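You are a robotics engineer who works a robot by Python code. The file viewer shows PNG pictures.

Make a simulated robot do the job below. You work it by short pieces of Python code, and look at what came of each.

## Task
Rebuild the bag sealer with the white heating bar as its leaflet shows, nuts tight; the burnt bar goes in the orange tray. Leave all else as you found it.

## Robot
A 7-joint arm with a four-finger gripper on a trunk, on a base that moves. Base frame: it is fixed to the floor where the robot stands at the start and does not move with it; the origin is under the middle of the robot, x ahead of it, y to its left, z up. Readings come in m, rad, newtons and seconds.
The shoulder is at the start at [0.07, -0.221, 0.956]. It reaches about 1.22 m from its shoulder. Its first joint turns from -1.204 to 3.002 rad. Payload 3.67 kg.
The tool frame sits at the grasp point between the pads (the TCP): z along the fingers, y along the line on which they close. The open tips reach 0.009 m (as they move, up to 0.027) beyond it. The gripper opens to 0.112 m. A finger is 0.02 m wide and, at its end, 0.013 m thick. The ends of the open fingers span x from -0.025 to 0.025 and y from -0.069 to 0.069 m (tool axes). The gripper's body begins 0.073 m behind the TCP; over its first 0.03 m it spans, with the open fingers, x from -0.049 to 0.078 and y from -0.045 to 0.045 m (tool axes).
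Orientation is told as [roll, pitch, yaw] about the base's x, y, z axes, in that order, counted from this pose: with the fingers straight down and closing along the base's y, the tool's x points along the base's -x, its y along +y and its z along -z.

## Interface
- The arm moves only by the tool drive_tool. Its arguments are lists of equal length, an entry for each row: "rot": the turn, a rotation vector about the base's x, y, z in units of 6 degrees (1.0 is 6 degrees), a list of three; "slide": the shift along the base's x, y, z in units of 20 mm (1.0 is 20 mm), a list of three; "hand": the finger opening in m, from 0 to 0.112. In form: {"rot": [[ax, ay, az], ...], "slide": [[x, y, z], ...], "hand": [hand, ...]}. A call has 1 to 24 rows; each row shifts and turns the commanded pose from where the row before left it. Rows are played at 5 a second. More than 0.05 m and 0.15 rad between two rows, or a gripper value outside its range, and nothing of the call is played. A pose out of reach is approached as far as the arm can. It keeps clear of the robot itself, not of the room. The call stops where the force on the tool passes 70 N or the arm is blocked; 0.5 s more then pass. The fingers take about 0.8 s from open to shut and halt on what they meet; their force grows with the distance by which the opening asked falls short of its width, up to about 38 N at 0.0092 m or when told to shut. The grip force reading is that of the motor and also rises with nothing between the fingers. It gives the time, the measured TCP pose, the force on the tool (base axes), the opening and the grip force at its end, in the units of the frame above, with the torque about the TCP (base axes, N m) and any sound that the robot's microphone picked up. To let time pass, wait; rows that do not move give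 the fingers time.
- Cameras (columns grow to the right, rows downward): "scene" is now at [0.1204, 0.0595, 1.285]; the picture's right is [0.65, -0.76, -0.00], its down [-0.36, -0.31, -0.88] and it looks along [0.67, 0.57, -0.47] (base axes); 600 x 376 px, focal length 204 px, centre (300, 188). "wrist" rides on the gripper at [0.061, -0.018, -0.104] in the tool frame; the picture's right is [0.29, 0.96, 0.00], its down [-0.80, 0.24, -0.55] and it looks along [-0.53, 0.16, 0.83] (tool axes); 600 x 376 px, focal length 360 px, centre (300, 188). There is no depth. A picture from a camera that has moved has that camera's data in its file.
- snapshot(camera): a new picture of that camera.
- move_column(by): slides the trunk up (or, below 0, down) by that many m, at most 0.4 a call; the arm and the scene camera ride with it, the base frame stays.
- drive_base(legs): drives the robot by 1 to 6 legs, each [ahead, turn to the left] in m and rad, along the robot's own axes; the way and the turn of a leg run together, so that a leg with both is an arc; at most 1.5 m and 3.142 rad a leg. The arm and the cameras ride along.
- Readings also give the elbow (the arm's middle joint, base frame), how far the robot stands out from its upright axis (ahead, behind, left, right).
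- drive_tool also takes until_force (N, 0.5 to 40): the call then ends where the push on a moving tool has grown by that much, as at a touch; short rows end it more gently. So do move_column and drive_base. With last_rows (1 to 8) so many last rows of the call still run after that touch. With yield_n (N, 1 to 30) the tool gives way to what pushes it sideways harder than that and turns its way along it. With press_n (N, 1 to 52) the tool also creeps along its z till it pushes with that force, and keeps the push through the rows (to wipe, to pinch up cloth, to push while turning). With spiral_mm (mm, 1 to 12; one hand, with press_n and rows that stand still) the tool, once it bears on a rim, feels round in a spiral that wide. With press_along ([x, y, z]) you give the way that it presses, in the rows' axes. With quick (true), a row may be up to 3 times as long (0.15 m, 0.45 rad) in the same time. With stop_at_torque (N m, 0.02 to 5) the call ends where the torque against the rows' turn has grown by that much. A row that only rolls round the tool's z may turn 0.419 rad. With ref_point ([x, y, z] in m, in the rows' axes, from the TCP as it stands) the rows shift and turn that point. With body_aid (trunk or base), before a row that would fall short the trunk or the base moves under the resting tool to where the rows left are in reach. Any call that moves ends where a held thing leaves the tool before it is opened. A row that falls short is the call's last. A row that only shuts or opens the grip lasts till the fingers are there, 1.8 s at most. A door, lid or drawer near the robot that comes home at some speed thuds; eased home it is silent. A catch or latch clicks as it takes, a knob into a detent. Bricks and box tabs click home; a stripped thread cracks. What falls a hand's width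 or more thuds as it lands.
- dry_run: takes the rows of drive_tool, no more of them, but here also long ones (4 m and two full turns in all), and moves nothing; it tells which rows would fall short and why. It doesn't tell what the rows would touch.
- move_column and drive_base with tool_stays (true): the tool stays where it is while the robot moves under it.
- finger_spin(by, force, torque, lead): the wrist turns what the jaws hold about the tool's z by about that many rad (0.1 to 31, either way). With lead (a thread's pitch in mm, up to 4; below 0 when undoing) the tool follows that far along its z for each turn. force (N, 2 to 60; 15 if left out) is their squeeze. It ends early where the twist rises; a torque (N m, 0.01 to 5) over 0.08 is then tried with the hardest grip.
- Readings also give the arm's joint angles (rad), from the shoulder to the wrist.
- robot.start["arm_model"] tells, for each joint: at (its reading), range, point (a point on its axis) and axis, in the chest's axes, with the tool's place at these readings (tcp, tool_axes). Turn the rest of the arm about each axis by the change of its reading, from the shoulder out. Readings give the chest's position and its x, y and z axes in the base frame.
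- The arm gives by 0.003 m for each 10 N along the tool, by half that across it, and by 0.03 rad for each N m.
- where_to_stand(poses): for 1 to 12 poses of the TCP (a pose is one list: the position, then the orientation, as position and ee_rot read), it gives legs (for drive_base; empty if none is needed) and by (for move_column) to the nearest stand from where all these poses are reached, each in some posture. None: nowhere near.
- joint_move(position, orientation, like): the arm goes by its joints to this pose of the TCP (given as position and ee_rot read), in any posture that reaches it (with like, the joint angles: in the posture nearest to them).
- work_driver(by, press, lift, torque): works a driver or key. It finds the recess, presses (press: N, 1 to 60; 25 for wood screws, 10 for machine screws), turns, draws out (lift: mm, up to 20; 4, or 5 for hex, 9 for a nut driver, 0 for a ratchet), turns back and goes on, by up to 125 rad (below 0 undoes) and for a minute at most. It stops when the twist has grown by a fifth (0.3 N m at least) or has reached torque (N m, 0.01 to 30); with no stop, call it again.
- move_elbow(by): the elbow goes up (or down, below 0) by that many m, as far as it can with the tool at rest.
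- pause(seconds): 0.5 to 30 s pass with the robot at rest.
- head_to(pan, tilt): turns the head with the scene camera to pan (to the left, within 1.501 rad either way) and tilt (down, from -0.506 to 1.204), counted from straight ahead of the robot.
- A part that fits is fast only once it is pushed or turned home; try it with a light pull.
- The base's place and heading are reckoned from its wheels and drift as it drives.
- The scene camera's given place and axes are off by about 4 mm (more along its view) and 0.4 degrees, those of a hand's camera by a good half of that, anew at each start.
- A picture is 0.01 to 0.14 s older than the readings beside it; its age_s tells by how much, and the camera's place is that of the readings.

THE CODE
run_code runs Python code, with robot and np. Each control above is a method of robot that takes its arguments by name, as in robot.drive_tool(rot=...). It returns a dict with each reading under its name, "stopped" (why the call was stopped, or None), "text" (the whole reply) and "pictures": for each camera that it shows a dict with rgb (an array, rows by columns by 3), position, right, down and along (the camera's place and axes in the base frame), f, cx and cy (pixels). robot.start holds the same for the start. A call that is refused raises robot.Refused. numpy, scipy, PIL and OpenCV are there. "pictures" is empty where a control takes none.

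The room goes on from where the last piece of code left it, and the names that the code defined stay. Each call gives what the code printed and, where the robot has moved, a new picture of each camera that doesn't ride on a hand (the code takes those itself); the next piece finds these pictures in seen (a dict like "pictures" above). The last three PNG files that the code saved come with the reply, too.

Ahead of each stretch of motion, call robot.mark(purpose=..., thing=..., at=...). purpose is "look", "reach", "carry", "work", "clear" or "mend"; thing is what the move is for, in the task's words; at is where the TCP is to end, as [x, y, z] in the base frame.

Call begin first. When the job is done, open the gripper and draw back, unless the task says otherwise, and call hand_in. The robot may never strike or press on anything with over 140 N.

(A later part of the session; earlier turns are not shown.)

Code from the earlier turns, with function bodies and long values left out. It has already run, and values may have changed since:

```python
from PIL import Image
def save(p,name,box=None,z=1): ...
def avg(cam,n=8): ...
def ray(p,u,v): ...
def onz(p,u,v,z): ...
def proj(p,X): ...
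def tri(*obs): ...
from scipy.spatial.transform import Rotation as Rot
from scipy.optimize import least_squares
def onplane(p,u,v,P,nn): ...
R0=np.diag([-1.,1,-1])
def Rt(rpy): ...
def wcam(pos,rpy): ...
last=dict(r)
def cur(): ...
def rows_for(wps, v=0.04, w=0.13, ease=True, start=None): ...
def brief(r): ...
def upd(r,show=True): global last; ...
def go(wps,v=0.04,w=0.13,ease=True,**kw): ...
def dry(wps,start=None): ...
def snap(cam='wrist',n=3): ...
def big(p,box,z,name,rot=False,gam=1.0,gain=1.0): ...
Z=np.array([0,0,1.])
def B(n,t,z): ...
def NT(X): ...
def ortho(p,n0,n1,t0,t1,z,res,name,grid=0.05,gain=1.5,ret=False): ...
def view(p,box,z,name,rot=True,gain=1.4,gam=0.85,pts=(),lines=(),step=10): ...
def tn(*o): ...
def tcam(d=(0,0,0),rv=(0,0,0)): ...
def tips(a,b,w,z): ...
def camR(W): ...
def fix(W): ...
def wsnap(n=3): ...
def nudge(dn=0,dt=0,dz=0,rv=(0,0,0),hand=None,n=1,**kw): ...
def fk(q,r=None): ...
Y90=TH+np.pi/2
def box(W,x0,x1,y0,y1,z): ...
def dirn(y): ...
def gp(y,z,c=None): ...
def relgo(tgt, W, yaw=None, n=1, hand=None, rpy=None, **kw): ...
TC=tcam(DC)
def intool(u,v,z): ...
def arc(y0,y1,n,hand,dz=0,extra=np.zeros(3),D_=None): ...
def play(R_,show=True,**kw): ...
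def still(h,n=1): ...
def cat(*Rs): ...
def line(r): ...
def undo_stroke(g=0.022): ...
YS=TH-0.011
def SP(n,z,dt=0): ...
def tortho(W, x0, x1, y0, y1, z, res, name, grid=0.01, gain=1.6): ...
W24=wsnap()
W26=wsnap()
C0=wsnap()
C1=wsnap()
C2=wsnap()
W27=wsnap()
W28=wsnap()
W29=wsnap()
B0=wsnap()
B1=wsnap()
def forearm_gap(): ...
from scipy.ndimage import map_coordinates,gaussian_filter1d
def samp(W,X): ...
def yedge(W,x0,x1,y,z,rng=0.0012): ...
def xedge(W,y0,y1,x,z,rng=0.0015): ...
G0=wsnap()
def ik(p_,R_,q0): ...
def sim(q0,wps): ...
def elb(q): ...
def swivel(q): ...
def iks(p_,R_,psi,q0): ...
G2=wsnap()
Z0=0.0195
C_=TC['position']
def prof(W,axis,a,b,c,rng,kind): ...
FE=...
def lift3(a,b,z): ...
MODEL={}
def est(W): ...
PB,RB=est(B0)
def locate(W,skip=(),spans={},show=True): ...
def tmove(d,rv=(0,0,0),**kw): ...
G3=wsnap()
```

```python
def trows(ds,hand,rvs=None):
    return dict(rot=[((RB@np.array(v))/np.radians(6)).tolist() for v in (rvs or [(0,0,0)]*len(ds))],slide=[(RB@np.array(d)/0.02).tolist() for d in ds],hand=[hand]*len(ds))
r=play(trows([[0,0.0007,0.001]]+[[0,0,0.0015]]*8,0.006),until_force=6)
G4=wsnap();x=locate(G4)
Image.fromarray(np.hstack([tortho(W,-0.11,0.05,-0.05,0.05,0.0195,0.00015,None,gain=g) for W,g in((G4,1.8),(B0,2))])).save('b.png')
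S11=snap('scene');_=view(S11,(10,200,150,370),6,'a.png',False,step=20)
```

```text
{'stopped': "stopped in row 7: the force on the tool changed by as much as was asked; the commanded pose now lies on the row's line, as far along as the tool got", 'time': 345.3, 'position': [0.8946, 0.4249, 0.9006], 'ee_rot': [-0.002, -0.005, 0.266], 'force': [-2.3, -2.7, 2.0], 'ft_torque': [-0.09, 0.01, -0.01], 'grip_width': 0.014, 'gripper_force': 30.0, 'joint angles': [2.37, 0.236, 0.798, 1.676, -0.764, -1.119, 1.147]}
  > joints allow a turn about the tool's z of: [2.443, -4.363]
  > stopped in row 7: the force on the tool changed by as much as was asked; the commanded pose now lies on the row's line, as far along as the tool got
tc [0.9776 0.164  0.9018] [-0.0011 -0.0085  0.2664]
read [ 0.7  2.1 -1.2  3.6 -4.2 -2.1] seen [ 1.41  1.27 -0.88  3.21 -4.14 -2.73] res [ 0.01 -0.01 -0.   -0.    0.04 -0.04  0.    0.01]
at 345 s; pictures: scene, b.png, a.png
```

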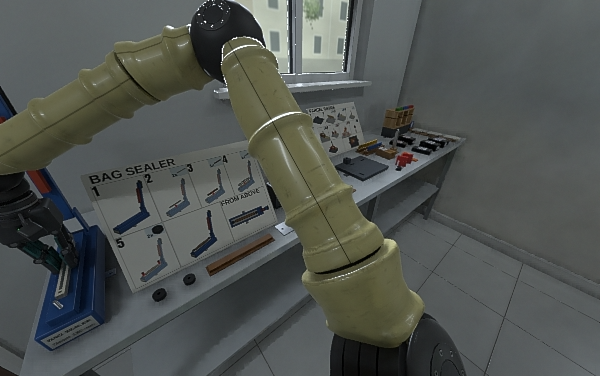

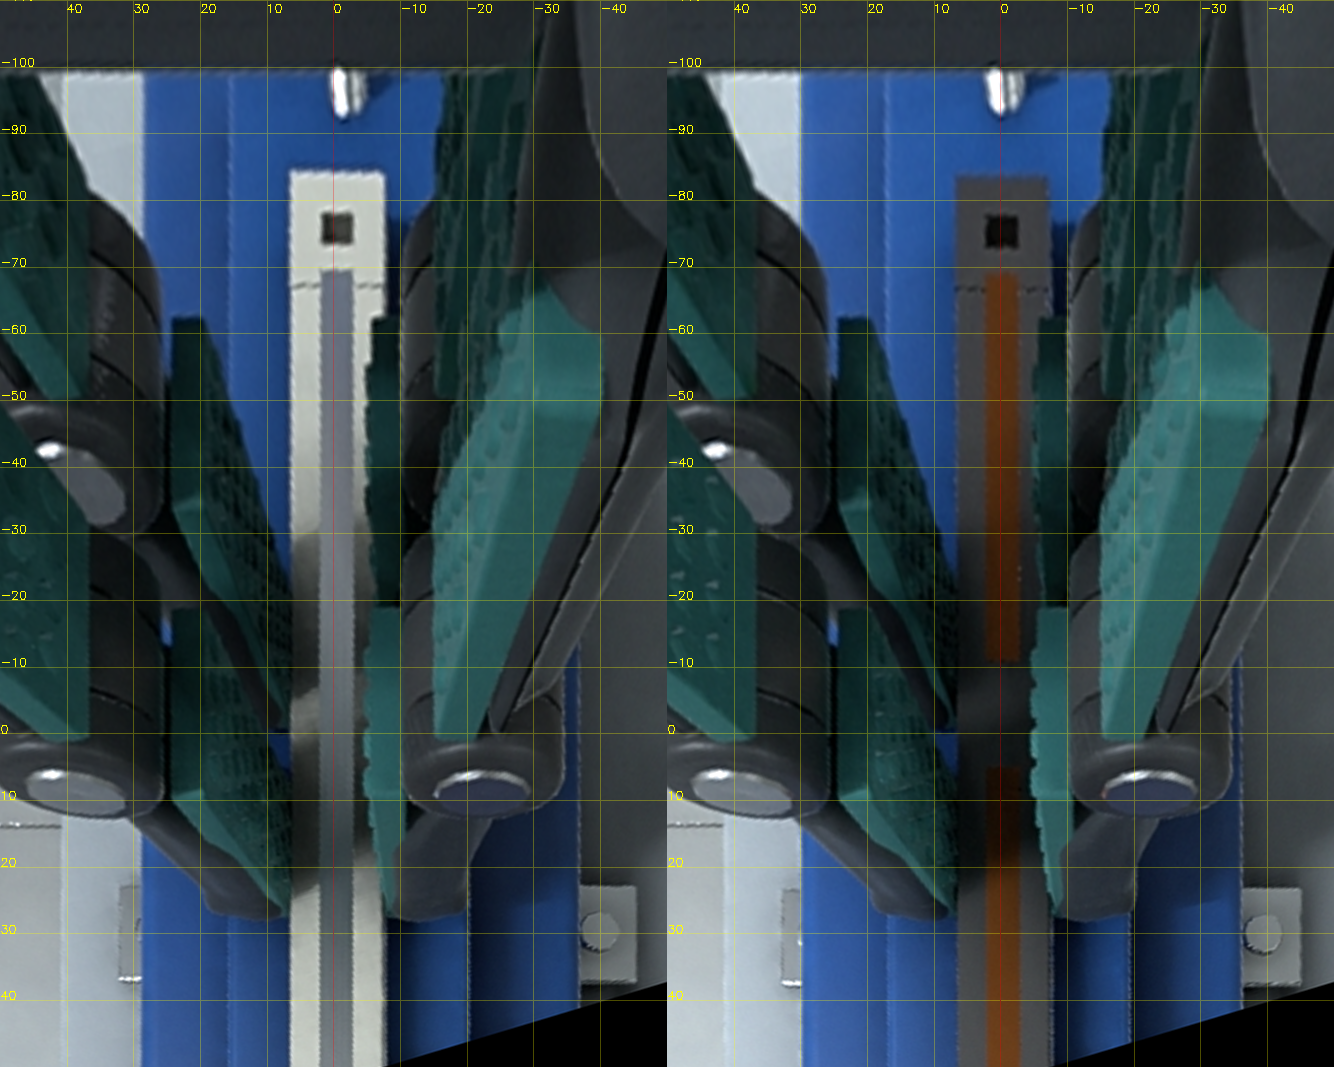

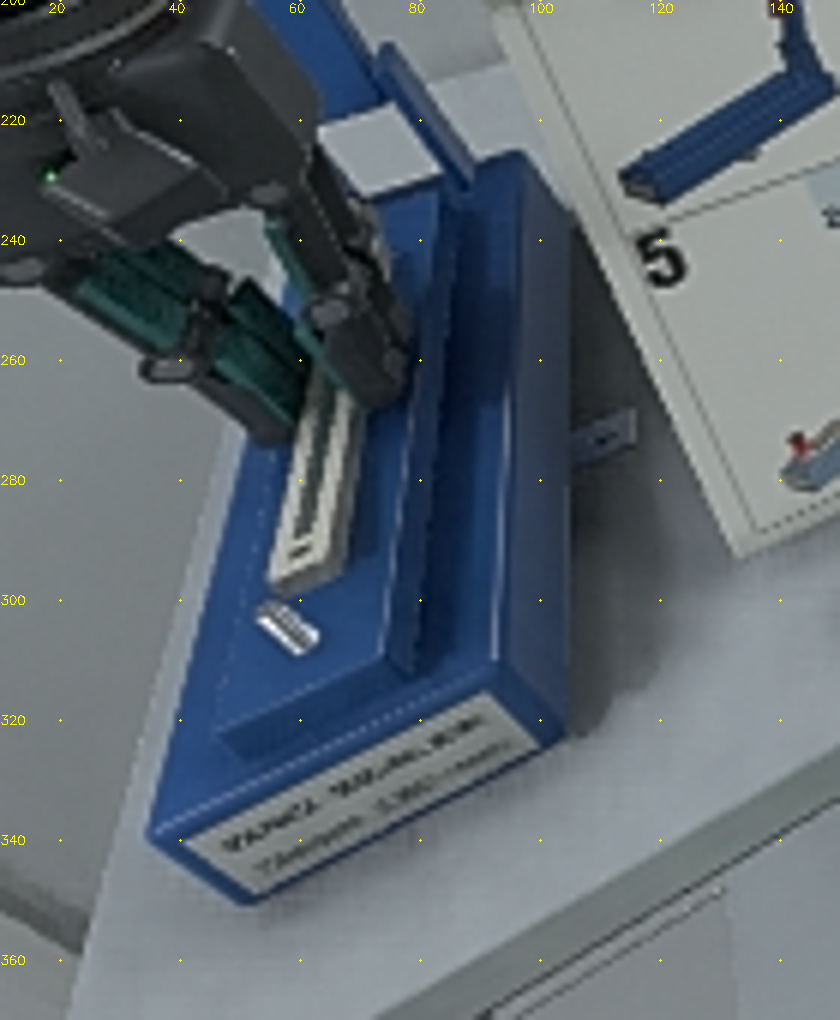

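```python
robot.mark(purpose="work",thing="white heating bar",at=SP(0.978,0.899).tolist())
r=play(trows([[-0.0004,-0.0007,0.0005]]+[[0,0,0.001]]*5,0.006),until_force=8)
G5=wsnap();x=locate(G5)
```

```text
{'stopped': "stopped in row 6: the force on the tool changed by as much as was asked; the commanded pose now lies on the row's line, as far along as the tool got", 'time': 347.1, 'position': [0.8946, 0.4249, 0.9006], 'ee_rot': [-0.002, -0.005, 0.266], 'force': [-2.5, -3.5, 0.7], 'ft_torque': [-0.12, 0.05, 0.07], 'grip_width': 0.014, 'gripper_force': 29.3, 'joint angles': [2.372, 0.236, 0.796, 1.676, -0.761, -1.117, 1.145]}
  > joints allow a turn about the tool's z of: [2.443, -4.363]
  > stopped in row 6: the force on the tool changed by as much as was asked; the commanded pose now lies on the row's line, as far along as the tool got
tc [0.9776 0.164  0.9018] [-0.0009 -0.0085  0.2664]
read [ 0.7  2.1 -1.2  3.5 -4.2 -2.2] seen [ 1.4   1.28 -0.87  3.13 -4.13 -2.71] res [ 0.   -0.01  0.    0.    0.05 -0.04  0.01  0.  ]
at 347 s; pictures: scene
```

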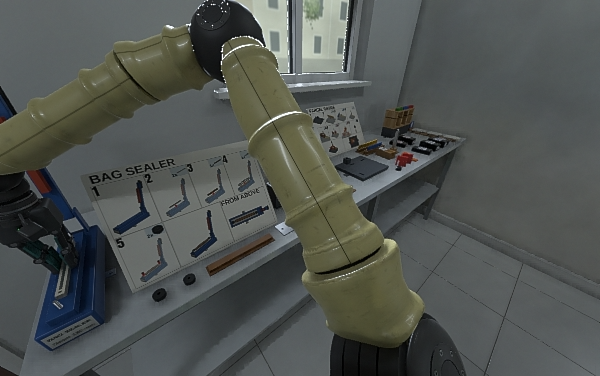

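```python
robot.mark(purpose="clear",thing="white heating bar",at=SP(0.87,0.95).tolist())
play(cat(still(0.024),dict(rot=[[0,0,0]]*3,slide=[[0,0,0],[0,0,0.6],[0,0,0.9]],hand=[0.024,0.026,0.032])),False)
W39=wsnap()
go([(SP(0.868,0.949),(0,0,YS),None)],v=0.03)
W40=wsnap()
a=view(W40,(255,50,335,160),9,None,gain=1.6);b=view(W39,(215,190,295,300),9,None,gain=1.6)
Image.fromarray(np.hstack([a,b])).save('c.png')
Image.fromarray(np.hstack([ortho(W,0.83,1.10,0.135,0.19,0.8795,0.00025,None,0.01,1.6) for W in(W27,W40,W28,W39)])).save('a.png')
```

```text
tc [0.9792 0.165  0.9305] [-0.0019 -0.0077  0.2672]
{'stopped': None, 'time': 350.5, 'position': [0.7881, 0.394, 0.9498], 'ee_rot': [-0.002, -0.002, 0.266], 'force': [-0.4, 1.1, 0.6], 'ft_torque': [-0.02, -0.01, 0.0], 'grip_width': 0.0323, 'gripper_force': 0.0, 'joint angles': [2.531, 0.255, 0.852, 1.878, -0.691, -1.103, 1.262]}
  > joints allow a turn about the tool's z of: [2.443, -4.712]
tc [0.8663 0.1621 0.9502] [-0.0015 -0.0007  0.2639]
at 351 s; pictures: scene, c.png, a.png
```

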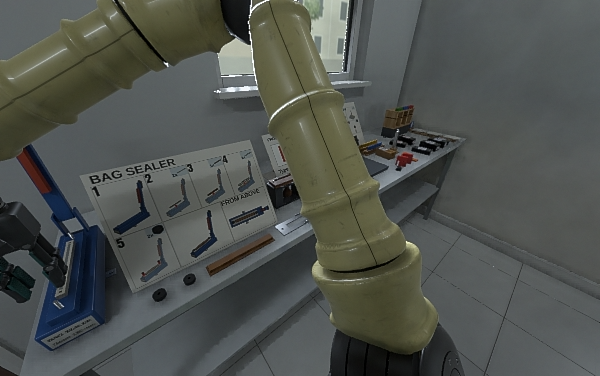

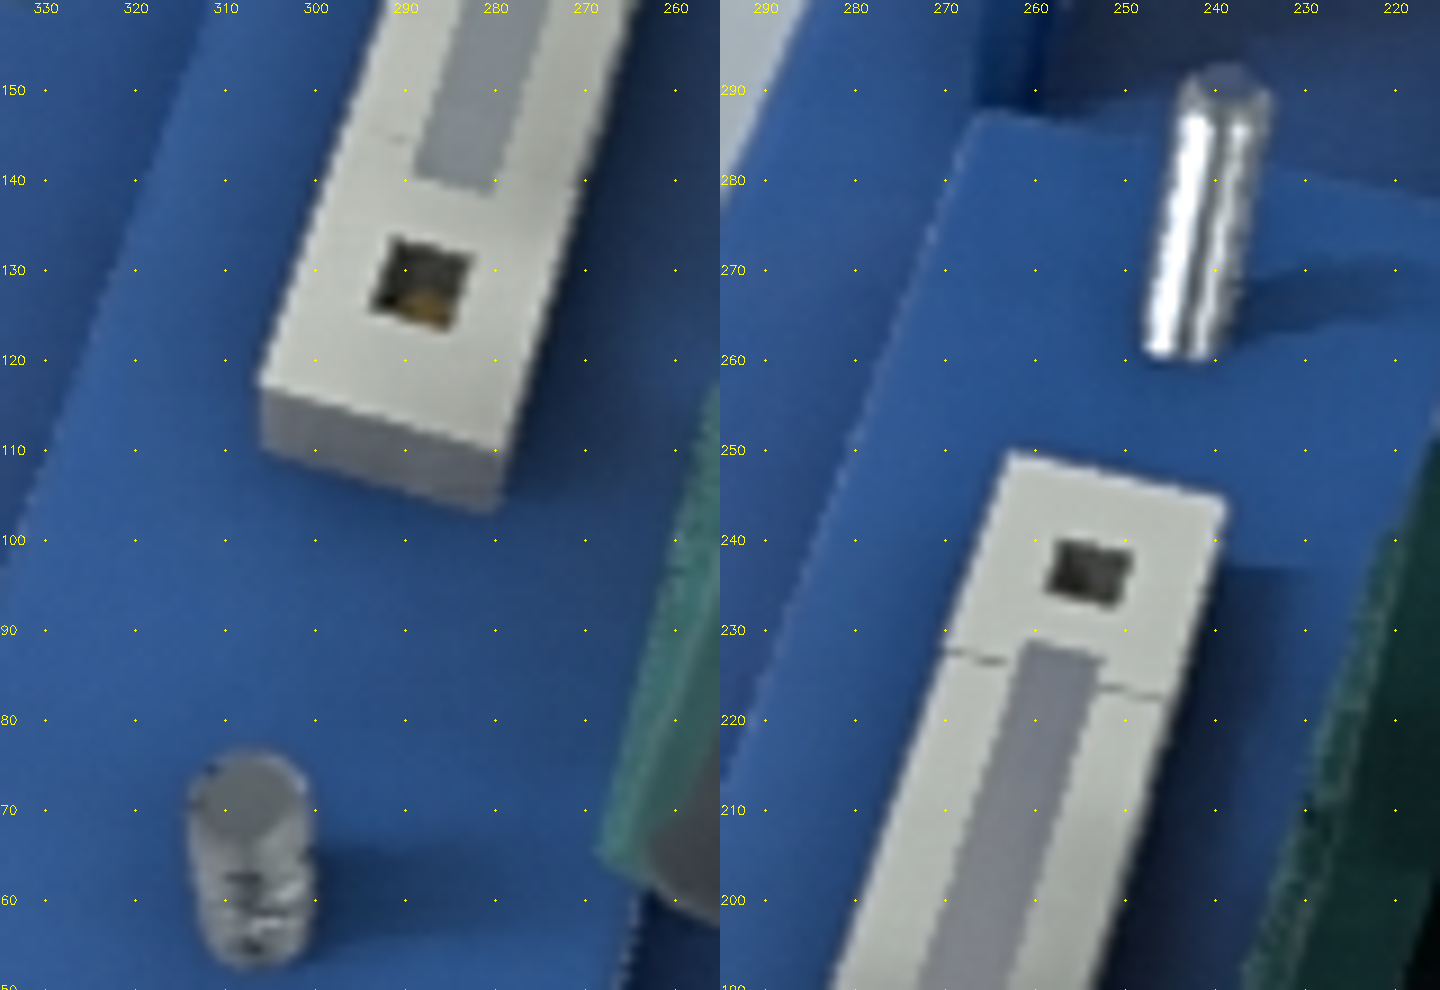

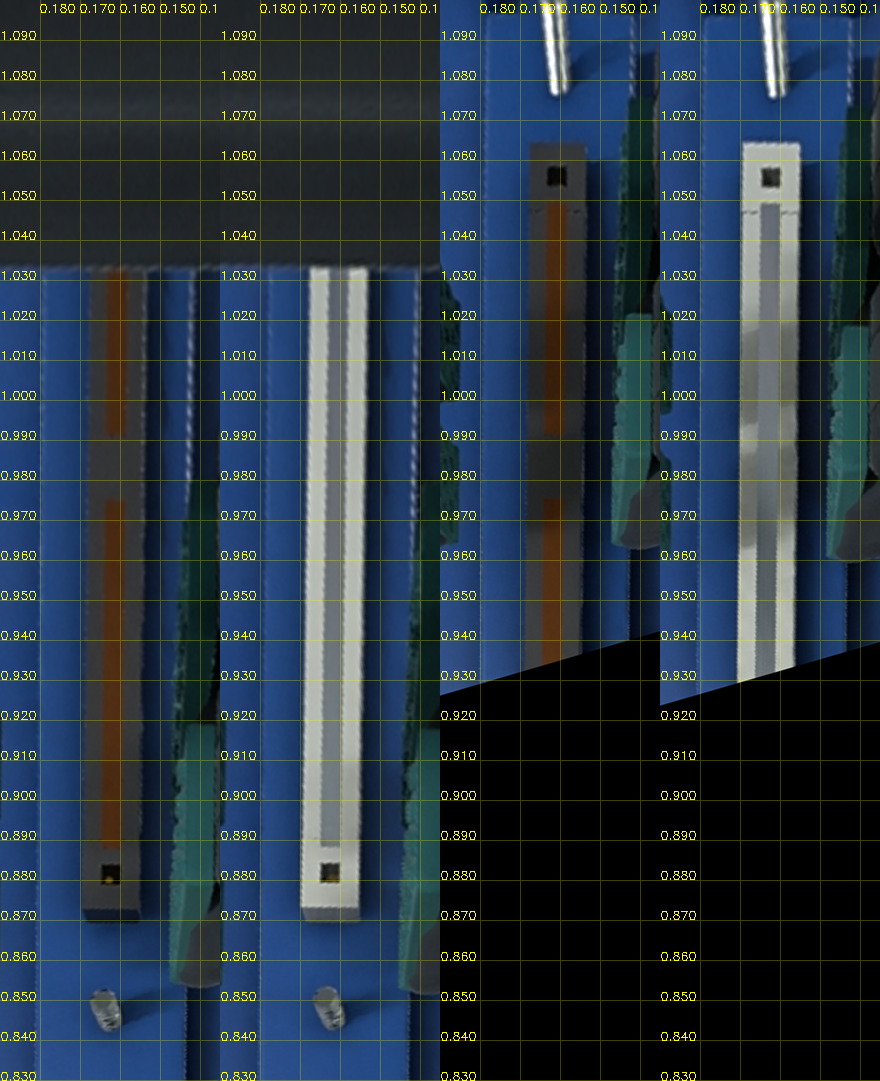

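```python
PC,RC=est(C2);yC=Rot.from_matrix(RC@R0.T).as_euler('xyz');print(NT(PC),yC)
wp=[(B(0.81,0.12,0.962),(0,0,YS+0.3),None),(B(0.795,0.03,0.95),(0,0,YS+0.8),None),(B(0.80,-0.15,0.895),(0,0,yC[2]-0.1),None),(PC+0.03*Z,(0,0,yC[2]),None)]
dry(wp+[(PC,None,None)])
print(sim(last['joint angles'],[(w_[0],w_[1]) for w_ in wp]))
dry([(B(0.79,0.07,0.96),(0,0,YS+0.75),None),(B(0.79,-0.15,0.935),(0,0,Y90-0.1),None),(B(0.81,-0.41,0.885),(0,0,Y90),None),(B(0.812,-0.44,0.827),None,None)])
```

```text
[ 0.8065 -0.185   0.8332] [-0.0011 -0.0003  1.8439]
every row is in reach
[ 2.5398  1.1394  0.7951  2.3655 -1.2195 -1.421  -0.3079]
every row is in reach
at 351 s; pictures: scene
```

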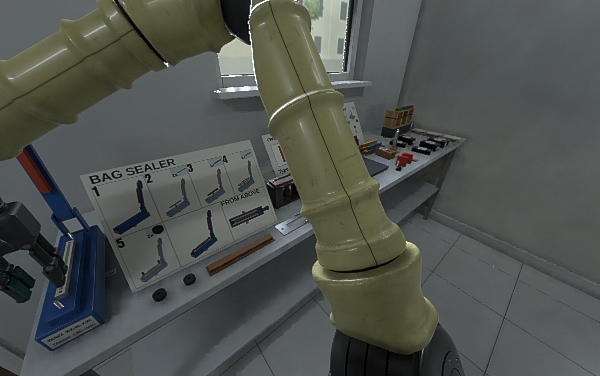

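```python
robot.mark(purpose="reach",thing="brown cover",at=PC.tolist())
go(wp,w=0.14)
W41=wsnap()
h=0.019+est(W41)[0][2]-PC[2];print(h)
_=tortho(W41,-0.11,0.05,-0.05,0.05,h,0.00015,'b.png',gain=1.4)
```

```text
{'stopped': None, 'time': 353.9, 'position': [0.826, 0.0471, 0.8617], 'ee_rot': [0.006, -0.002, 1.849], 'force': [-1.3, -0.9, -0.4], 'ft_torque': [0.01, 0.02, 0.0], 'grip_width': 0.0323, 'gripper_force': 0.1, 'joint angles': [2.522, 1.136, 0.813, 2.361, -1.216, -1.422, -0.309]}
  > joints allow a turn about the tool's z of: [3.665, -2.618]
tc [ 0.8081 -0.1831  0.8608] [ 0.0029 -0.0011  1.849 ]
0.04708987139701082
at 354 s; pictures: scene, b.png
```

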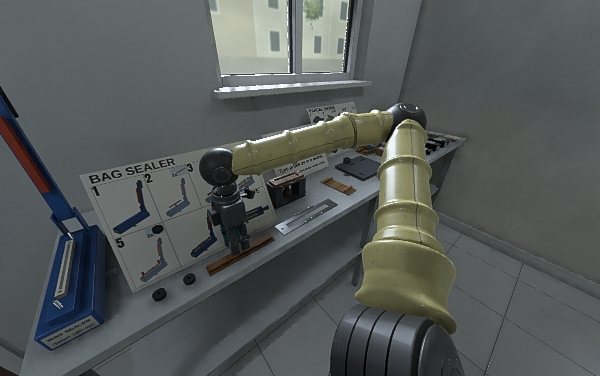

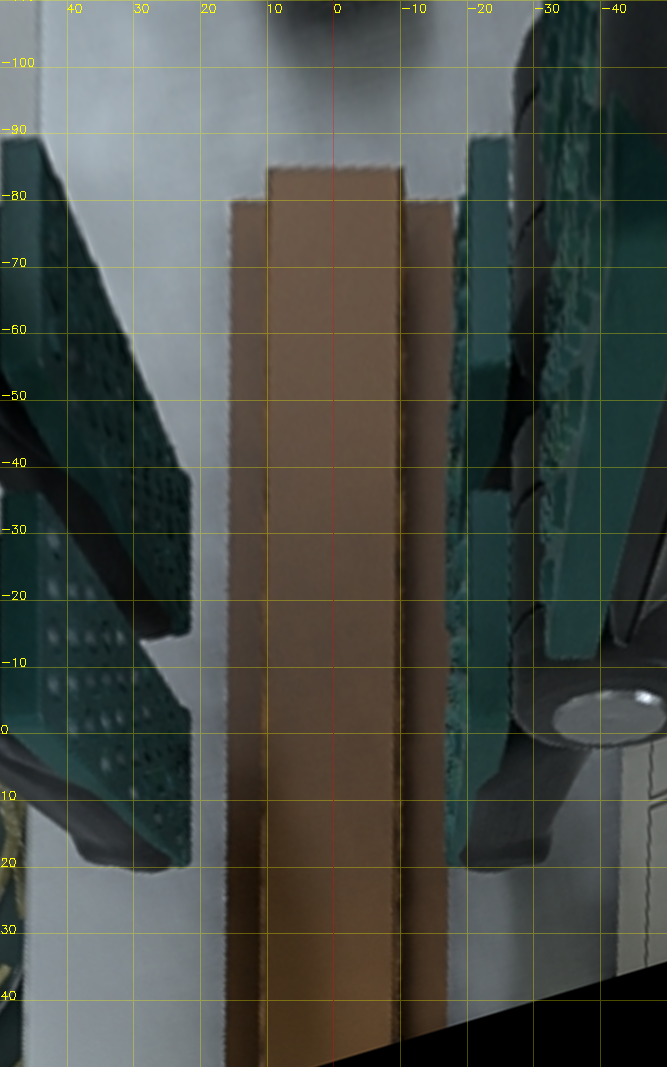

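```python
r=relgo(PC+0.0003*Z,W41,yaw=yC[2]-0.002,n=4,hand=0.029)
nudge(hand=0.014)
C4=wsnap()
robot.mark(purpose="carry",thing="brown cover",at=SP(0.978,0.902).tolist())
Image.fromarray(np.hstack([tortho(W,-0.11,0.05,-0.04,0.04,0.019,0.00015,None,gain=g) for W,g in((C4,1.5),(C0,1.6))])).save('b.png')
for W in (C0,C2,C4): print(xedge(W,-.007,.007,-0.087,0.019,0.003),xedge(W,.011,.014,-0.08,0.019,0.003),[float(yedge(W,a,b,y,0.019)) for a,b,y in((-.078,-.065,.015),(.032,.048,.015),(.03,.045,-.018),(-.086,-.082,.01),(-.086,-.082,-.0105))])
```

```text
{'stopped': None, 'time': 355.2, 'position': [0.8258, 0.0414, 0.8349], 'ee_rot': [-0.004, 0.004, 1.842], 'force': [-0.6, 0.7, -0.8], 'ft_torque': [0.0, 0.0, -0.01], 'grip_width': 0.0285, 'gripper_force': 0.1, 'joint angles': [2.499, 1.147, 0.777, 2.384, -1.276, -1.391, -0.288]}
  > joints allow a turn about the tool's z of: [5.061, -2.618]
{'stopped': None, 'time': 355.7, 'position': [0.8261, 0.041, 0.8347], 'ee_rot': [-0.004, 0.004, 1.842], 'force': [-0.2, 0.4, -0.6], 'ft_torque': [0.01, 0.0, -0.01], 'grip_width': 0.0212, 'gripper_force': 26.2, 'joint angles': [2.499, 1.148, 0.777, 2.384, -1.276, -1.393, -0.29]}
  > mean force: [-0.06, -0.24, 0.35]
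  > joints allow a turn about the tool's z of: [5.061, -2.618]
tc [ 0.8057 -0.1886  0.8341] [-0.0013  0.0026  1.8404]
-87.52 -80.2 [14.74, 14.93, -19.19, 10.0, -10.98]
-87.36 -80.08 [14.91, 14.96, -18.0, 9.89, -10.96]
-89.48 -82.2 [14.76, 14.56, -17.98, 9.69, -10.96]
at 356 s; pictures: scene, b.png
```

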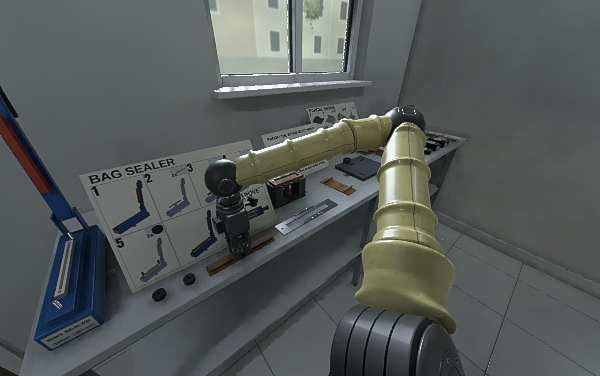

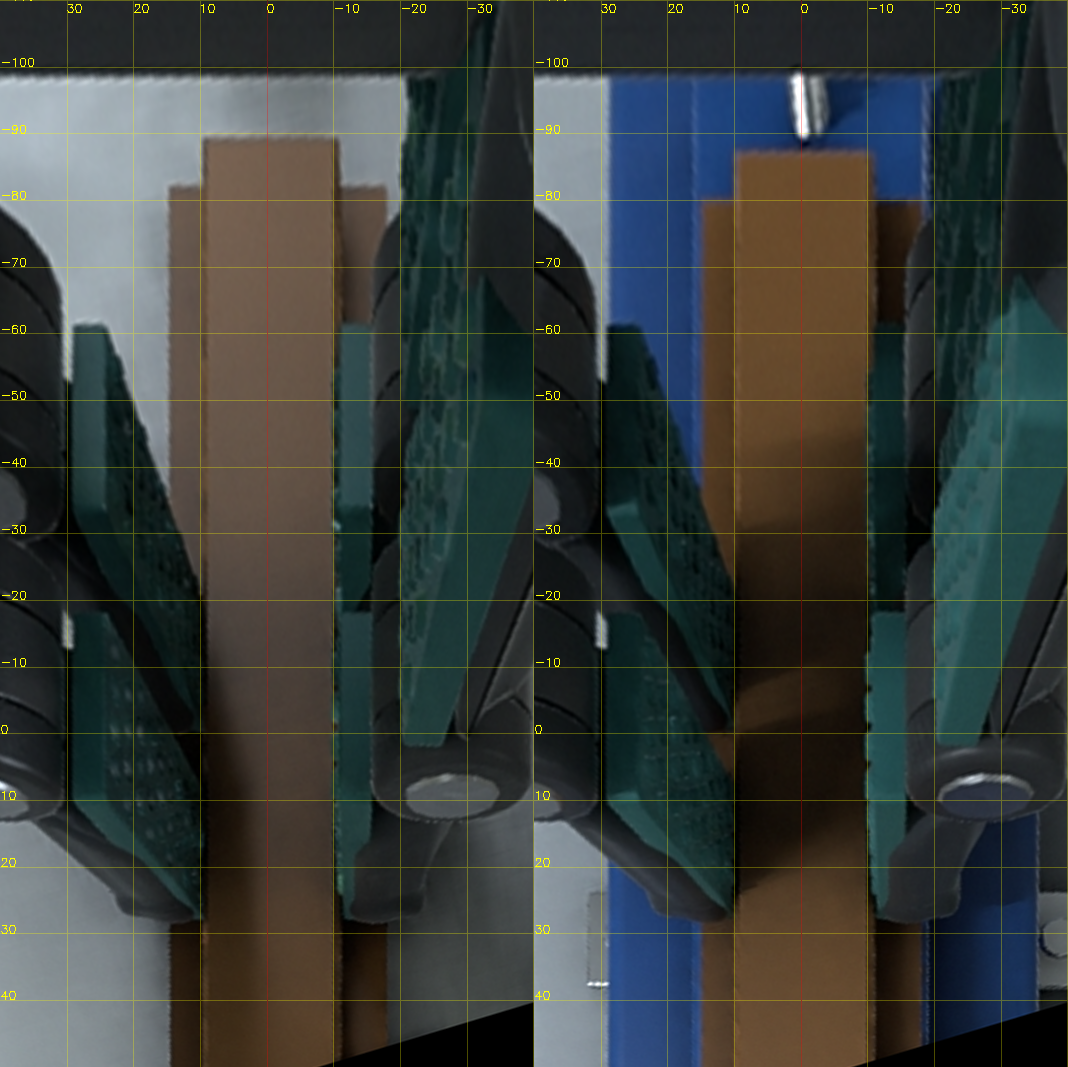

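```python
xC0=locate(C0,skip=('railLfar','railLnear'));locate(W26);xC1=locate(C1,skip=('railLfar','railLnear'))
xt=xC0+np.array([0.0034,0.0009,-0.0012,0,0,0]);print(xt*1000)
def pose_of(x): return PB+RB@x[:3],RB@Rot.from_rotvec(x[3:]).as_matrix()
Pt,Rtg=pose_of(xt);print(NT(Pt))
wp=[(B(0.805,-0.186,0.86),None,None),(B(0.80,-0.15,0.90),(0,0,Y90-0.1),None),(B(0.795,0.06,0.955),(0,0,YS+0.85),None),(B(0.86,0.16,0.96),(0,0,YS+0.15),None),(SP(0.96,0.955),Rtg,None),(Pt+0.017*Z,None,None)]
go(wp,v=[0.02,0.035,0.035,0.035,0.035,0.015],w=0.14)
C5=wsnap();x=locate(C5,skip=('railLfar','railLnear'))
Image.fromarray(np.hstack([tortho(W,-0.11,0.05,-0.05,0.05,0.019,0.00015,None,gain=g) for W,g in((C5,1.6),(C1,1.6))])).save('b.png')
S11=snap('scene');_=view(S11,(10,200,150,370),6,'a.png',False,step=20)
```

```text
read [ 0.   0.1 -1.6 -0.   2.7 -3.8] seen [-0.02 -0.1  -2.88 -0.57  2.7  -4.18] res [ 0.    0.02  0.05 -0.07 -0.01  0.01]
read [ 0.2 -0.3 -1.8  0.   2.5 -4.8] seen [ 0.13 -0.31 -3.11  0.19  2.94 -3.94] res [ 0.   -0.05 -0.03  0.63  0.05 -0.1  -0.02  0.02]
read [ -0.2   0.8 -20.6  -0.6   2.1  -4.6] seen [  0.49   0.51 -20.89  -0.81   2.58  -4.45] res [-0.01  0.02  0.03 -0.04 -0.    0.01]
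[ 3.3755  0.799  -4.0768 -0.5689  2.7025 -4.1826]
[0.9745 0.1622 0.9041]
{'stopped': None, 'time': 360.4, 'position': [0.8919, 0.4229, 0.9207], 'ee_rot': [0.002, 0.0, 0.264], 'force': [-0.3, 0.5, -0.1], 'ft_torque': [0.01, -0.02, -0.02], 'grip_width': 0.0212, 'gripper_force': 23.0, 'joint angles': [2.396, 0.243, 0.801, 1.672, -0.731, -1.14, 1.129]}
  > joints allow a turn about the tool's z of: [2.443, -4.363]
tc [0.9732 0.1632 0.9218] [0.0054 0.0025 0.2676]
read [  4.4   1.1 -21.2  -1.6   3.7  -1.8] seen [  5.18   0.02 -21.59  -1.47   4.28  -1.2 ] res [-0.01  0.02  0.   -0.03  0.01  0.  ]
at 360 s; pictures: scene, b.png, a.png
```

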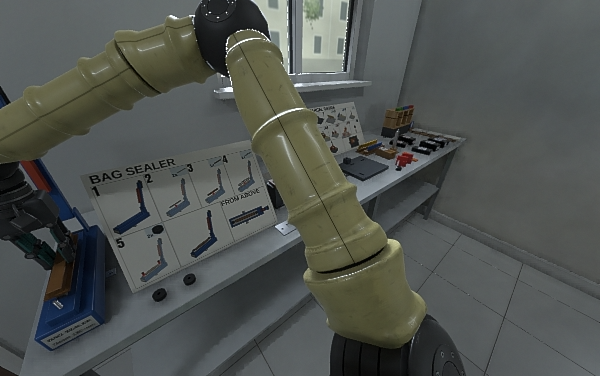

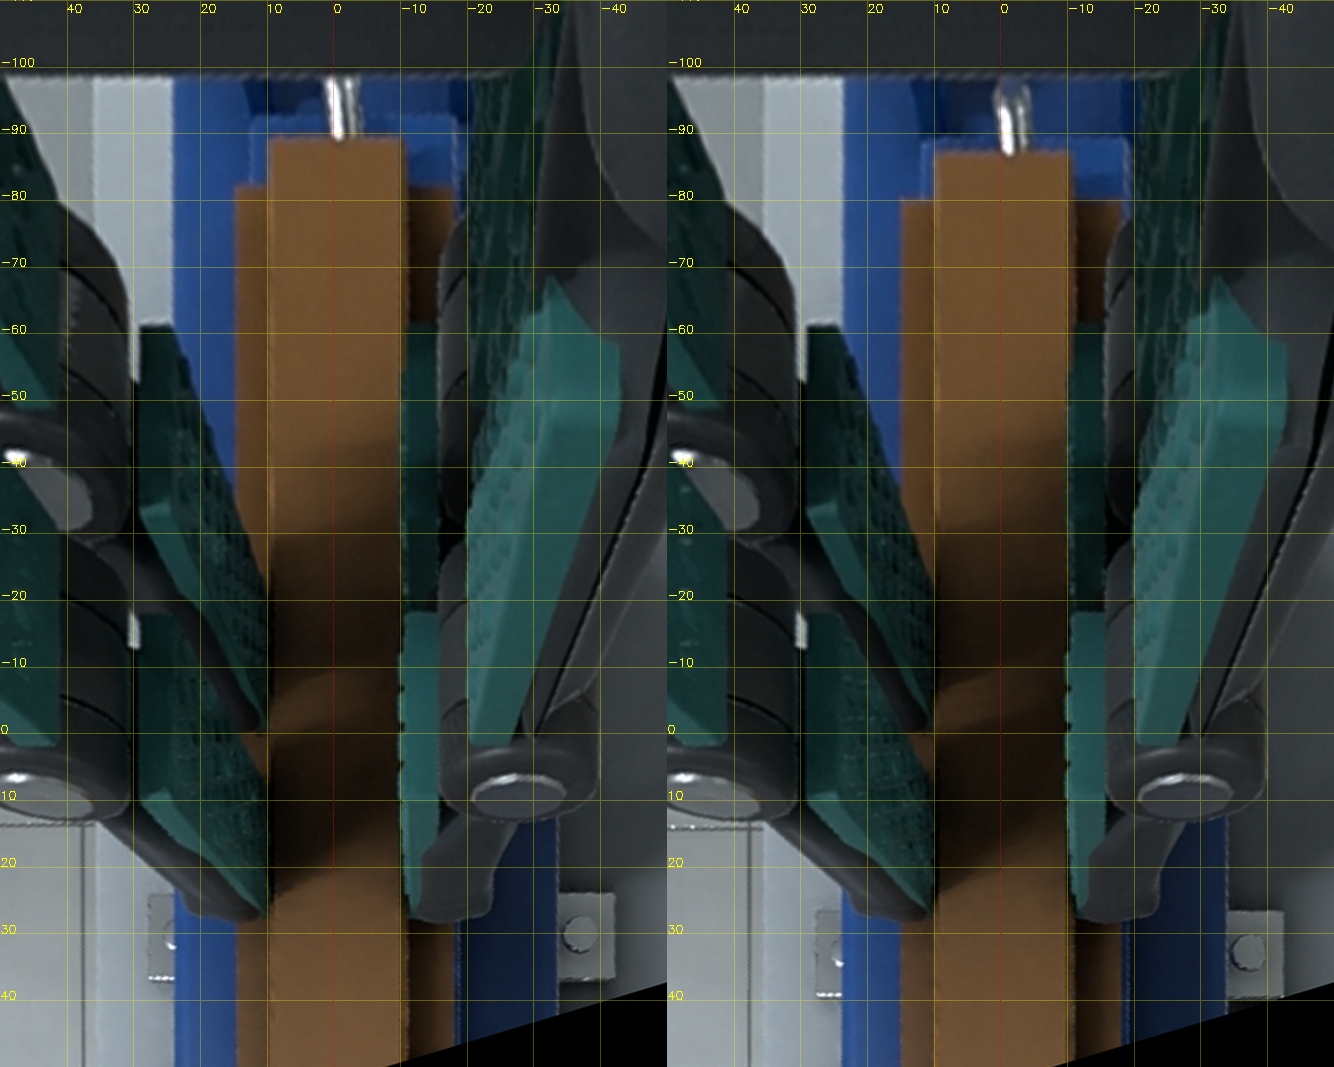

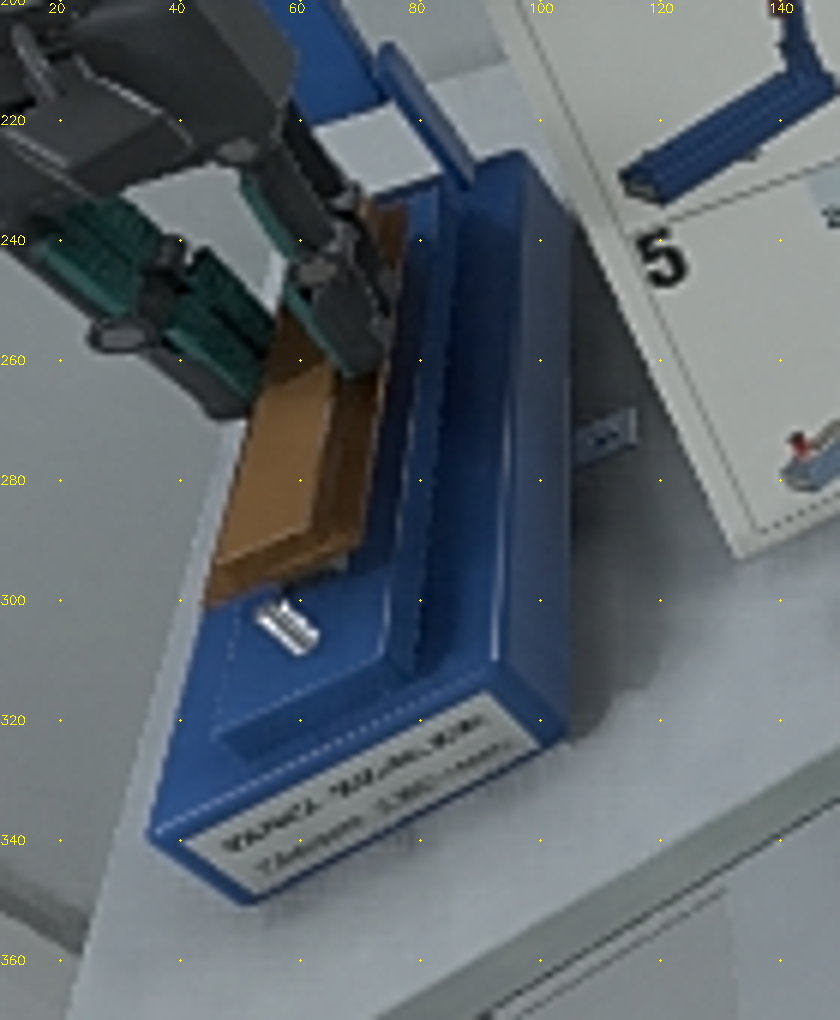

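```python
tmove([-0.0017,0.0008,0.005],[0,0,-0.002],n=2)
C6=wsnap();x=locate(C6,skip=('railLfar','railLnear'))
```

```text
{'stopped': None, 'time': 361.1, 'position': [0.8935, 0.4243, 0.9152], 'ee_rot': [0.002, 0.0, 0.264], 'force': [0.3, -0.6, -0.2], 'ft_torque': [0.01, 0.0, 0.0], 'grip_width': 0.0212, 'gripper_force': 22.4, 'joint angles': [2.389, 0.237, 0.798, 1.669, -0.733, -1.133, 1.127]}
  > joints allow a turn about the tool's z of: [2.443, -4.363]
tc [0.9762 0.1642 0.9157] [0.0046 0.0023 0.2682]
read [  1.9   2.1 -15.4  -1.2   3.6  -2. ] seen [  2.7    1.28 -15.8   -1.75   4.01  -1.84] res [ 0.    0.02  0.05 -0.08  0.02 -0.01]
at 361 s; pictures: scene
```

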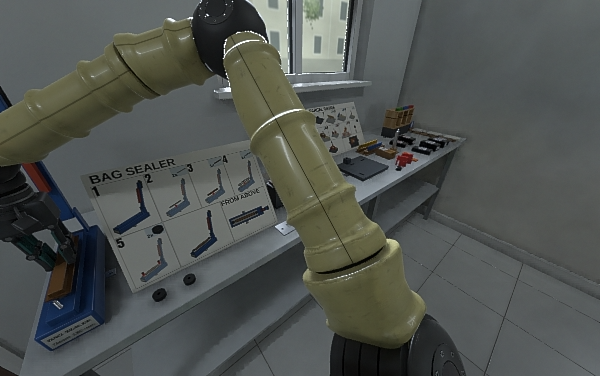

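```python
r=play(trows([[0.0004,-0.0002,0.0015]]+[[0,0,0.0017]]*9,0.014),until_force=5)
C7=wsnap();x=locate(C7,skip=('railLfar','railLnear'))
Image.fromarray(np.hstack([tortho(W,-0.11,0.05,-0.05,0.05,0.019,0.00015,None,gain=g) for W,g in((C7,1.6),(W26,1.6))])).save('b.png')
S11=snap('scene');_=view(S11,(10,200,150,370),6,'a.png',False,step=20)
```

```text
{'stopped': "stopped in row 10: the force on the tool changed by as much as was asked; the commanded pose now lies on the row's line, as far along as the tool got", 'time': 363.5, 'position': [0.8928, 0.4241, 0.9043], 'ee_rot': [0.002, 0.0, 0.264], 'force': [-0.4, -0.1, 1.3], 'ft_torque': [-0.03, 0.05, -0.01], 'grip_width': 0.0212, 'gripper_force': 23.0, 'joint angles': [2.382, 0.234, 0.787, 1.676, -0.737, -1.114, 1.129]}
  > joints allow a turn about the tool's z of: [2.443, -4.363]
  > stopped in row 10: the force on the tool changed by as much as was asked; the commanded pose now lies on the row's line, as far along as the tool got
tc [0.9749 0.1619 0.9039] [0.0047 0.0028 0.2664]
read [ 3.   0.9 -4.1 -1.3  3.9 -1.1] seen [ 2.85  0.38 -4.61 -1.62  3.87 -1.47] res [ 0.    0.01  0.04 -0.05 -0.   -0.  ]
at 364 s; pictures: scene, b.png, a.png
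```

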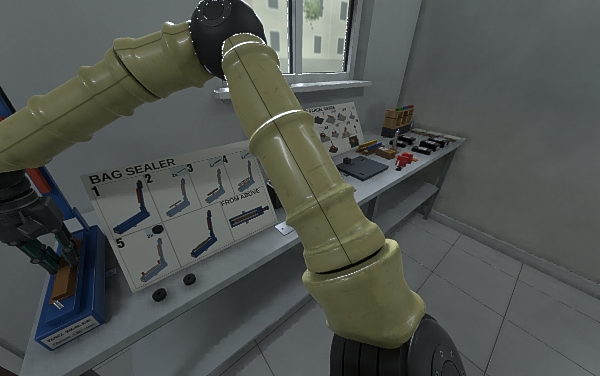

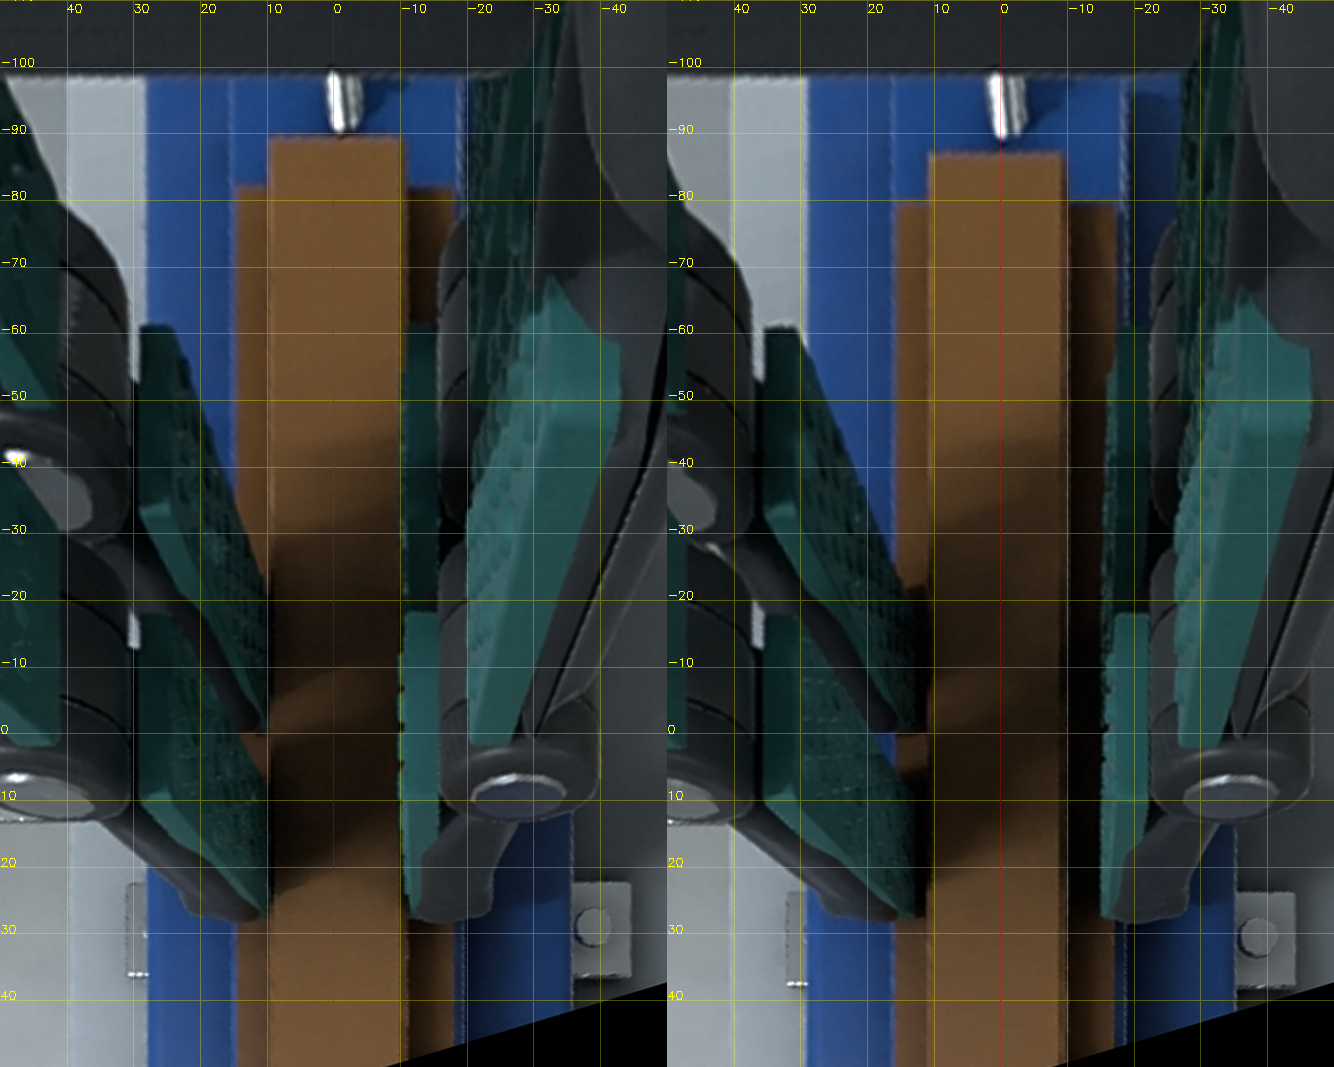

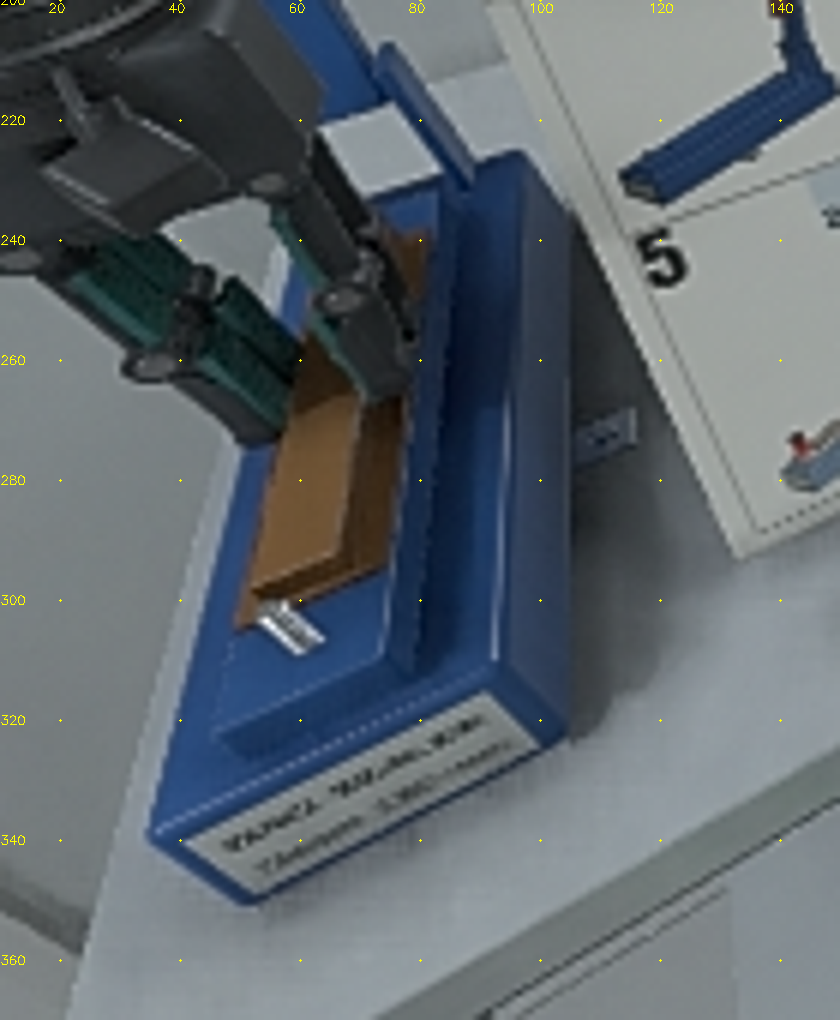

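```python
def covrel(W):
    return dict(flange=float(xedge(W,.011,.014,-0.081,0.019,0.003)),crown=float(xedge(W,.004,.008,-0.088,0.019,0.003)),stud=round(prof(W,'x',-0.001,0.0005,-0.0915 if W is not W26 and W is not C0 else -0.0895,0.0016,'-')*1000,2))
print(covrel(W26),covrel(C0),covrel(C7))
tmove([0.0014,0.0002,0.0003])
C8=wsnap();x=locate(C8,skip=('railLfar','railLnear'));print(covrel(C8))
Image.fromarray(np.hstack([tortho(W,-0.11,0.05,-0.05,0.05,0.019,0.00015,None,gain=g) for W,g in((C8,1.6),(W26,1.6))])).save('b.png')
```

```text
{'flange': -79.96, 'crown': -87.2, 'stud': np.float64(-90.24)} {'flange': -80.2, 'crown': -87.48, 'stud': np.float64(-90.3)} {'flange': -82.32, 'crown': -89.6, 'stud': np.float64(-91.35)}
{'stopped': None, 'time': 364.1, 'position': [0.8919, 0.4229, 0.9043], 'ee_rot': [0.002, 0.0, 0.264], 'force': [0.1, -0.2, 1.4], 'ft_torque': [-0.08, 0.12, -0.01], 'grip_width': 0.0212, 'gripper_force': 22.6, 'joint angles': [2.384, 0.232, 0.787, 1.677, -0.735, -1.114, 1.129]}
  > joints allow a turn about the tool's z of: [2.443, -4.363]
tc [0.9758 0.163  0.9029] [0.0047 0.0028 0.2676]
read [ 3.1  1.  -3.6 -1.2  3.9 -1.7] seen [ 3.41  0.73 -4.52 -1.83  4.15 -1.91] res [-0.    0.02  0.05 -0.08 -0.    0.01]
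{'flange': -82.28, 'crown': -89.64, 'stud': np.float64(-92.04)}
at 364 s; pictures: scene, b.png
```

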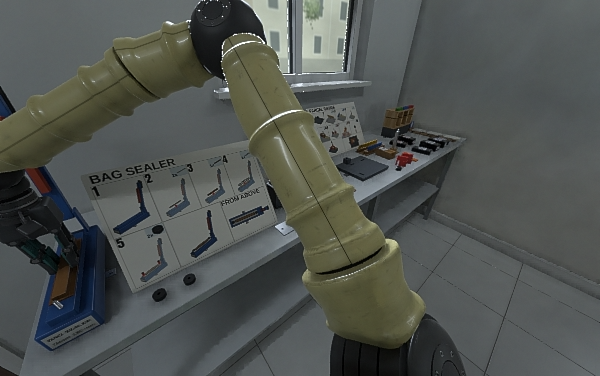

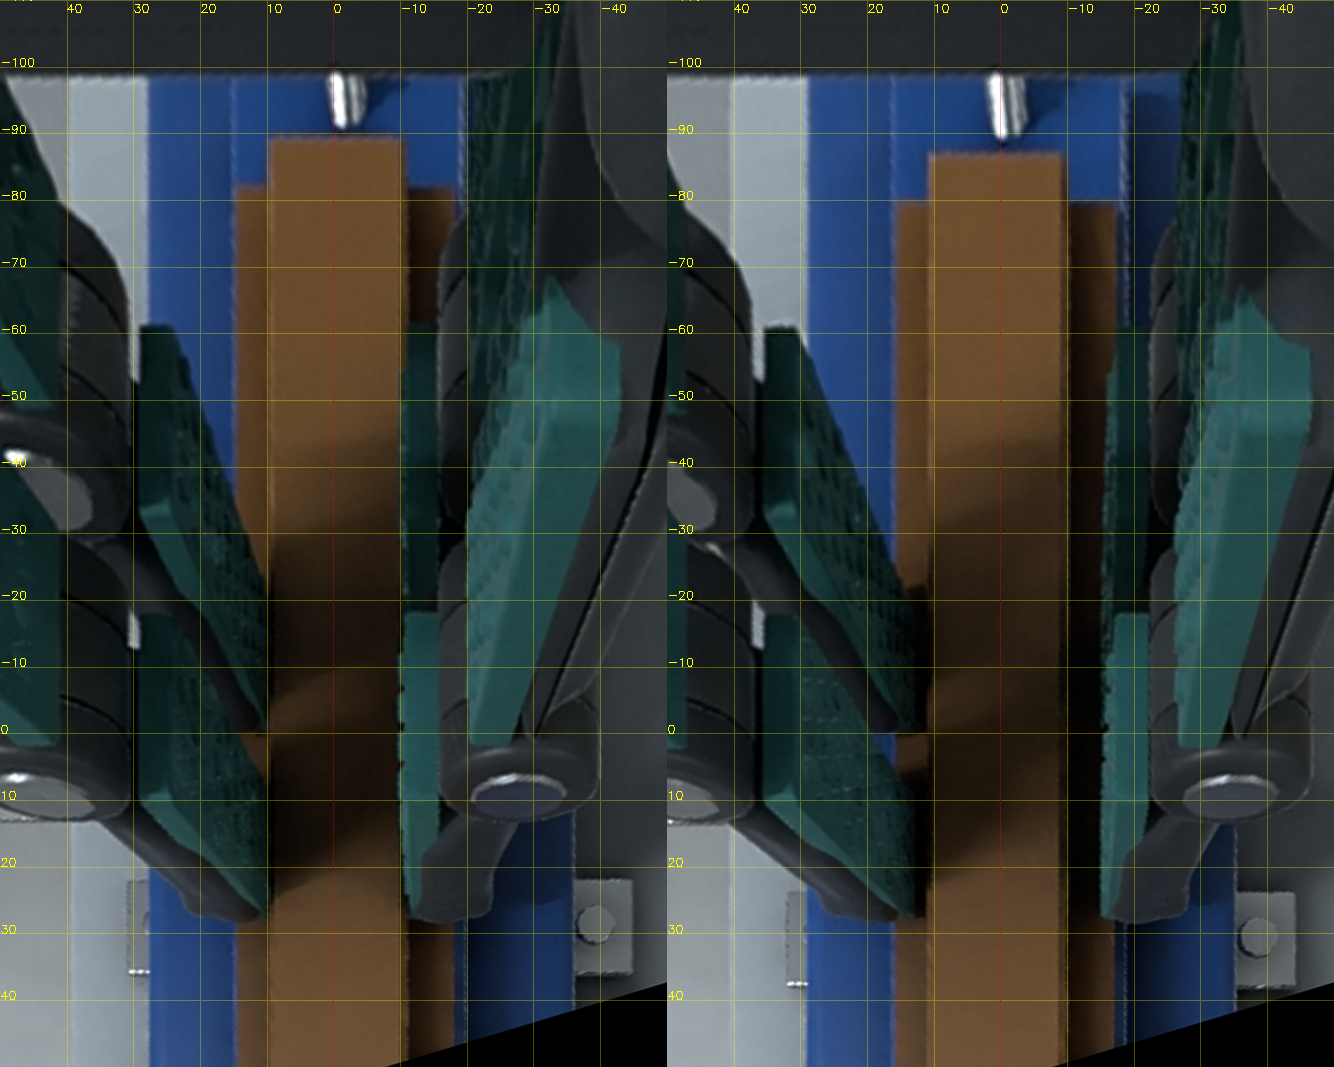

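```python
robot.mark(purpose="clear",thing="brown cover",at=SP(0.86,0.967).tolist())
play(still(0.03),False)
C9=wsnap();print(covrel(C9))
play(dict(rot=[[0,0,0]]*2,slide=[[0,0,0.6],[0,0,0.9]],hand=[0.03,0.034]),False)
go([(SP(0.859,0.967),(0,0,YS),0.05)],v=0.03)
W42=wsnap()
Image.fromarray(np.hstack([tortho(W,-0.11,0.05,-0.05,0.05,0.019,0.00015,None,gain=g) for W,g in((C9,1.6),(W26,1.6))])).save('b.png')
Image.fromarray(np.hstack([ortho(W,0.82,0.92,0.135,0.19,0.872,0.0001,None,0.01,1.6) for W in(W42,W24)])).save('a.png')
```

```text
tc [0.9756 0.1631 0.9026] [0.0045 0.0031 0.2679]
{'flange': -82.24, 'crown': -89.64, 'stud': np.float64(-92.82)}
{'stopped': None, 'time': 367.4, 'position': [0.7795, 0.3928, 0.9671], 'ee_rot': [0.0, -0.006, 0.267], 'force': [-1.5, 0.3, 0.0], 'ft_torque': [0.04, 0.01, -0.02], 'grip_width': 0.0496, 'gripper_force': 0.1, 'joint angles': [2.566, 0.255, 0.855, 1.881, -0.667, -1.115, 1.257]}
  > joints allow a turn about the tool's z of: [2.443, -4.712]
tc [0.8567 0.1629 0.9674] [ 0.0004 -0.0056  0.2649]
at 367 s; pictures: scene, b.png, a.png
```

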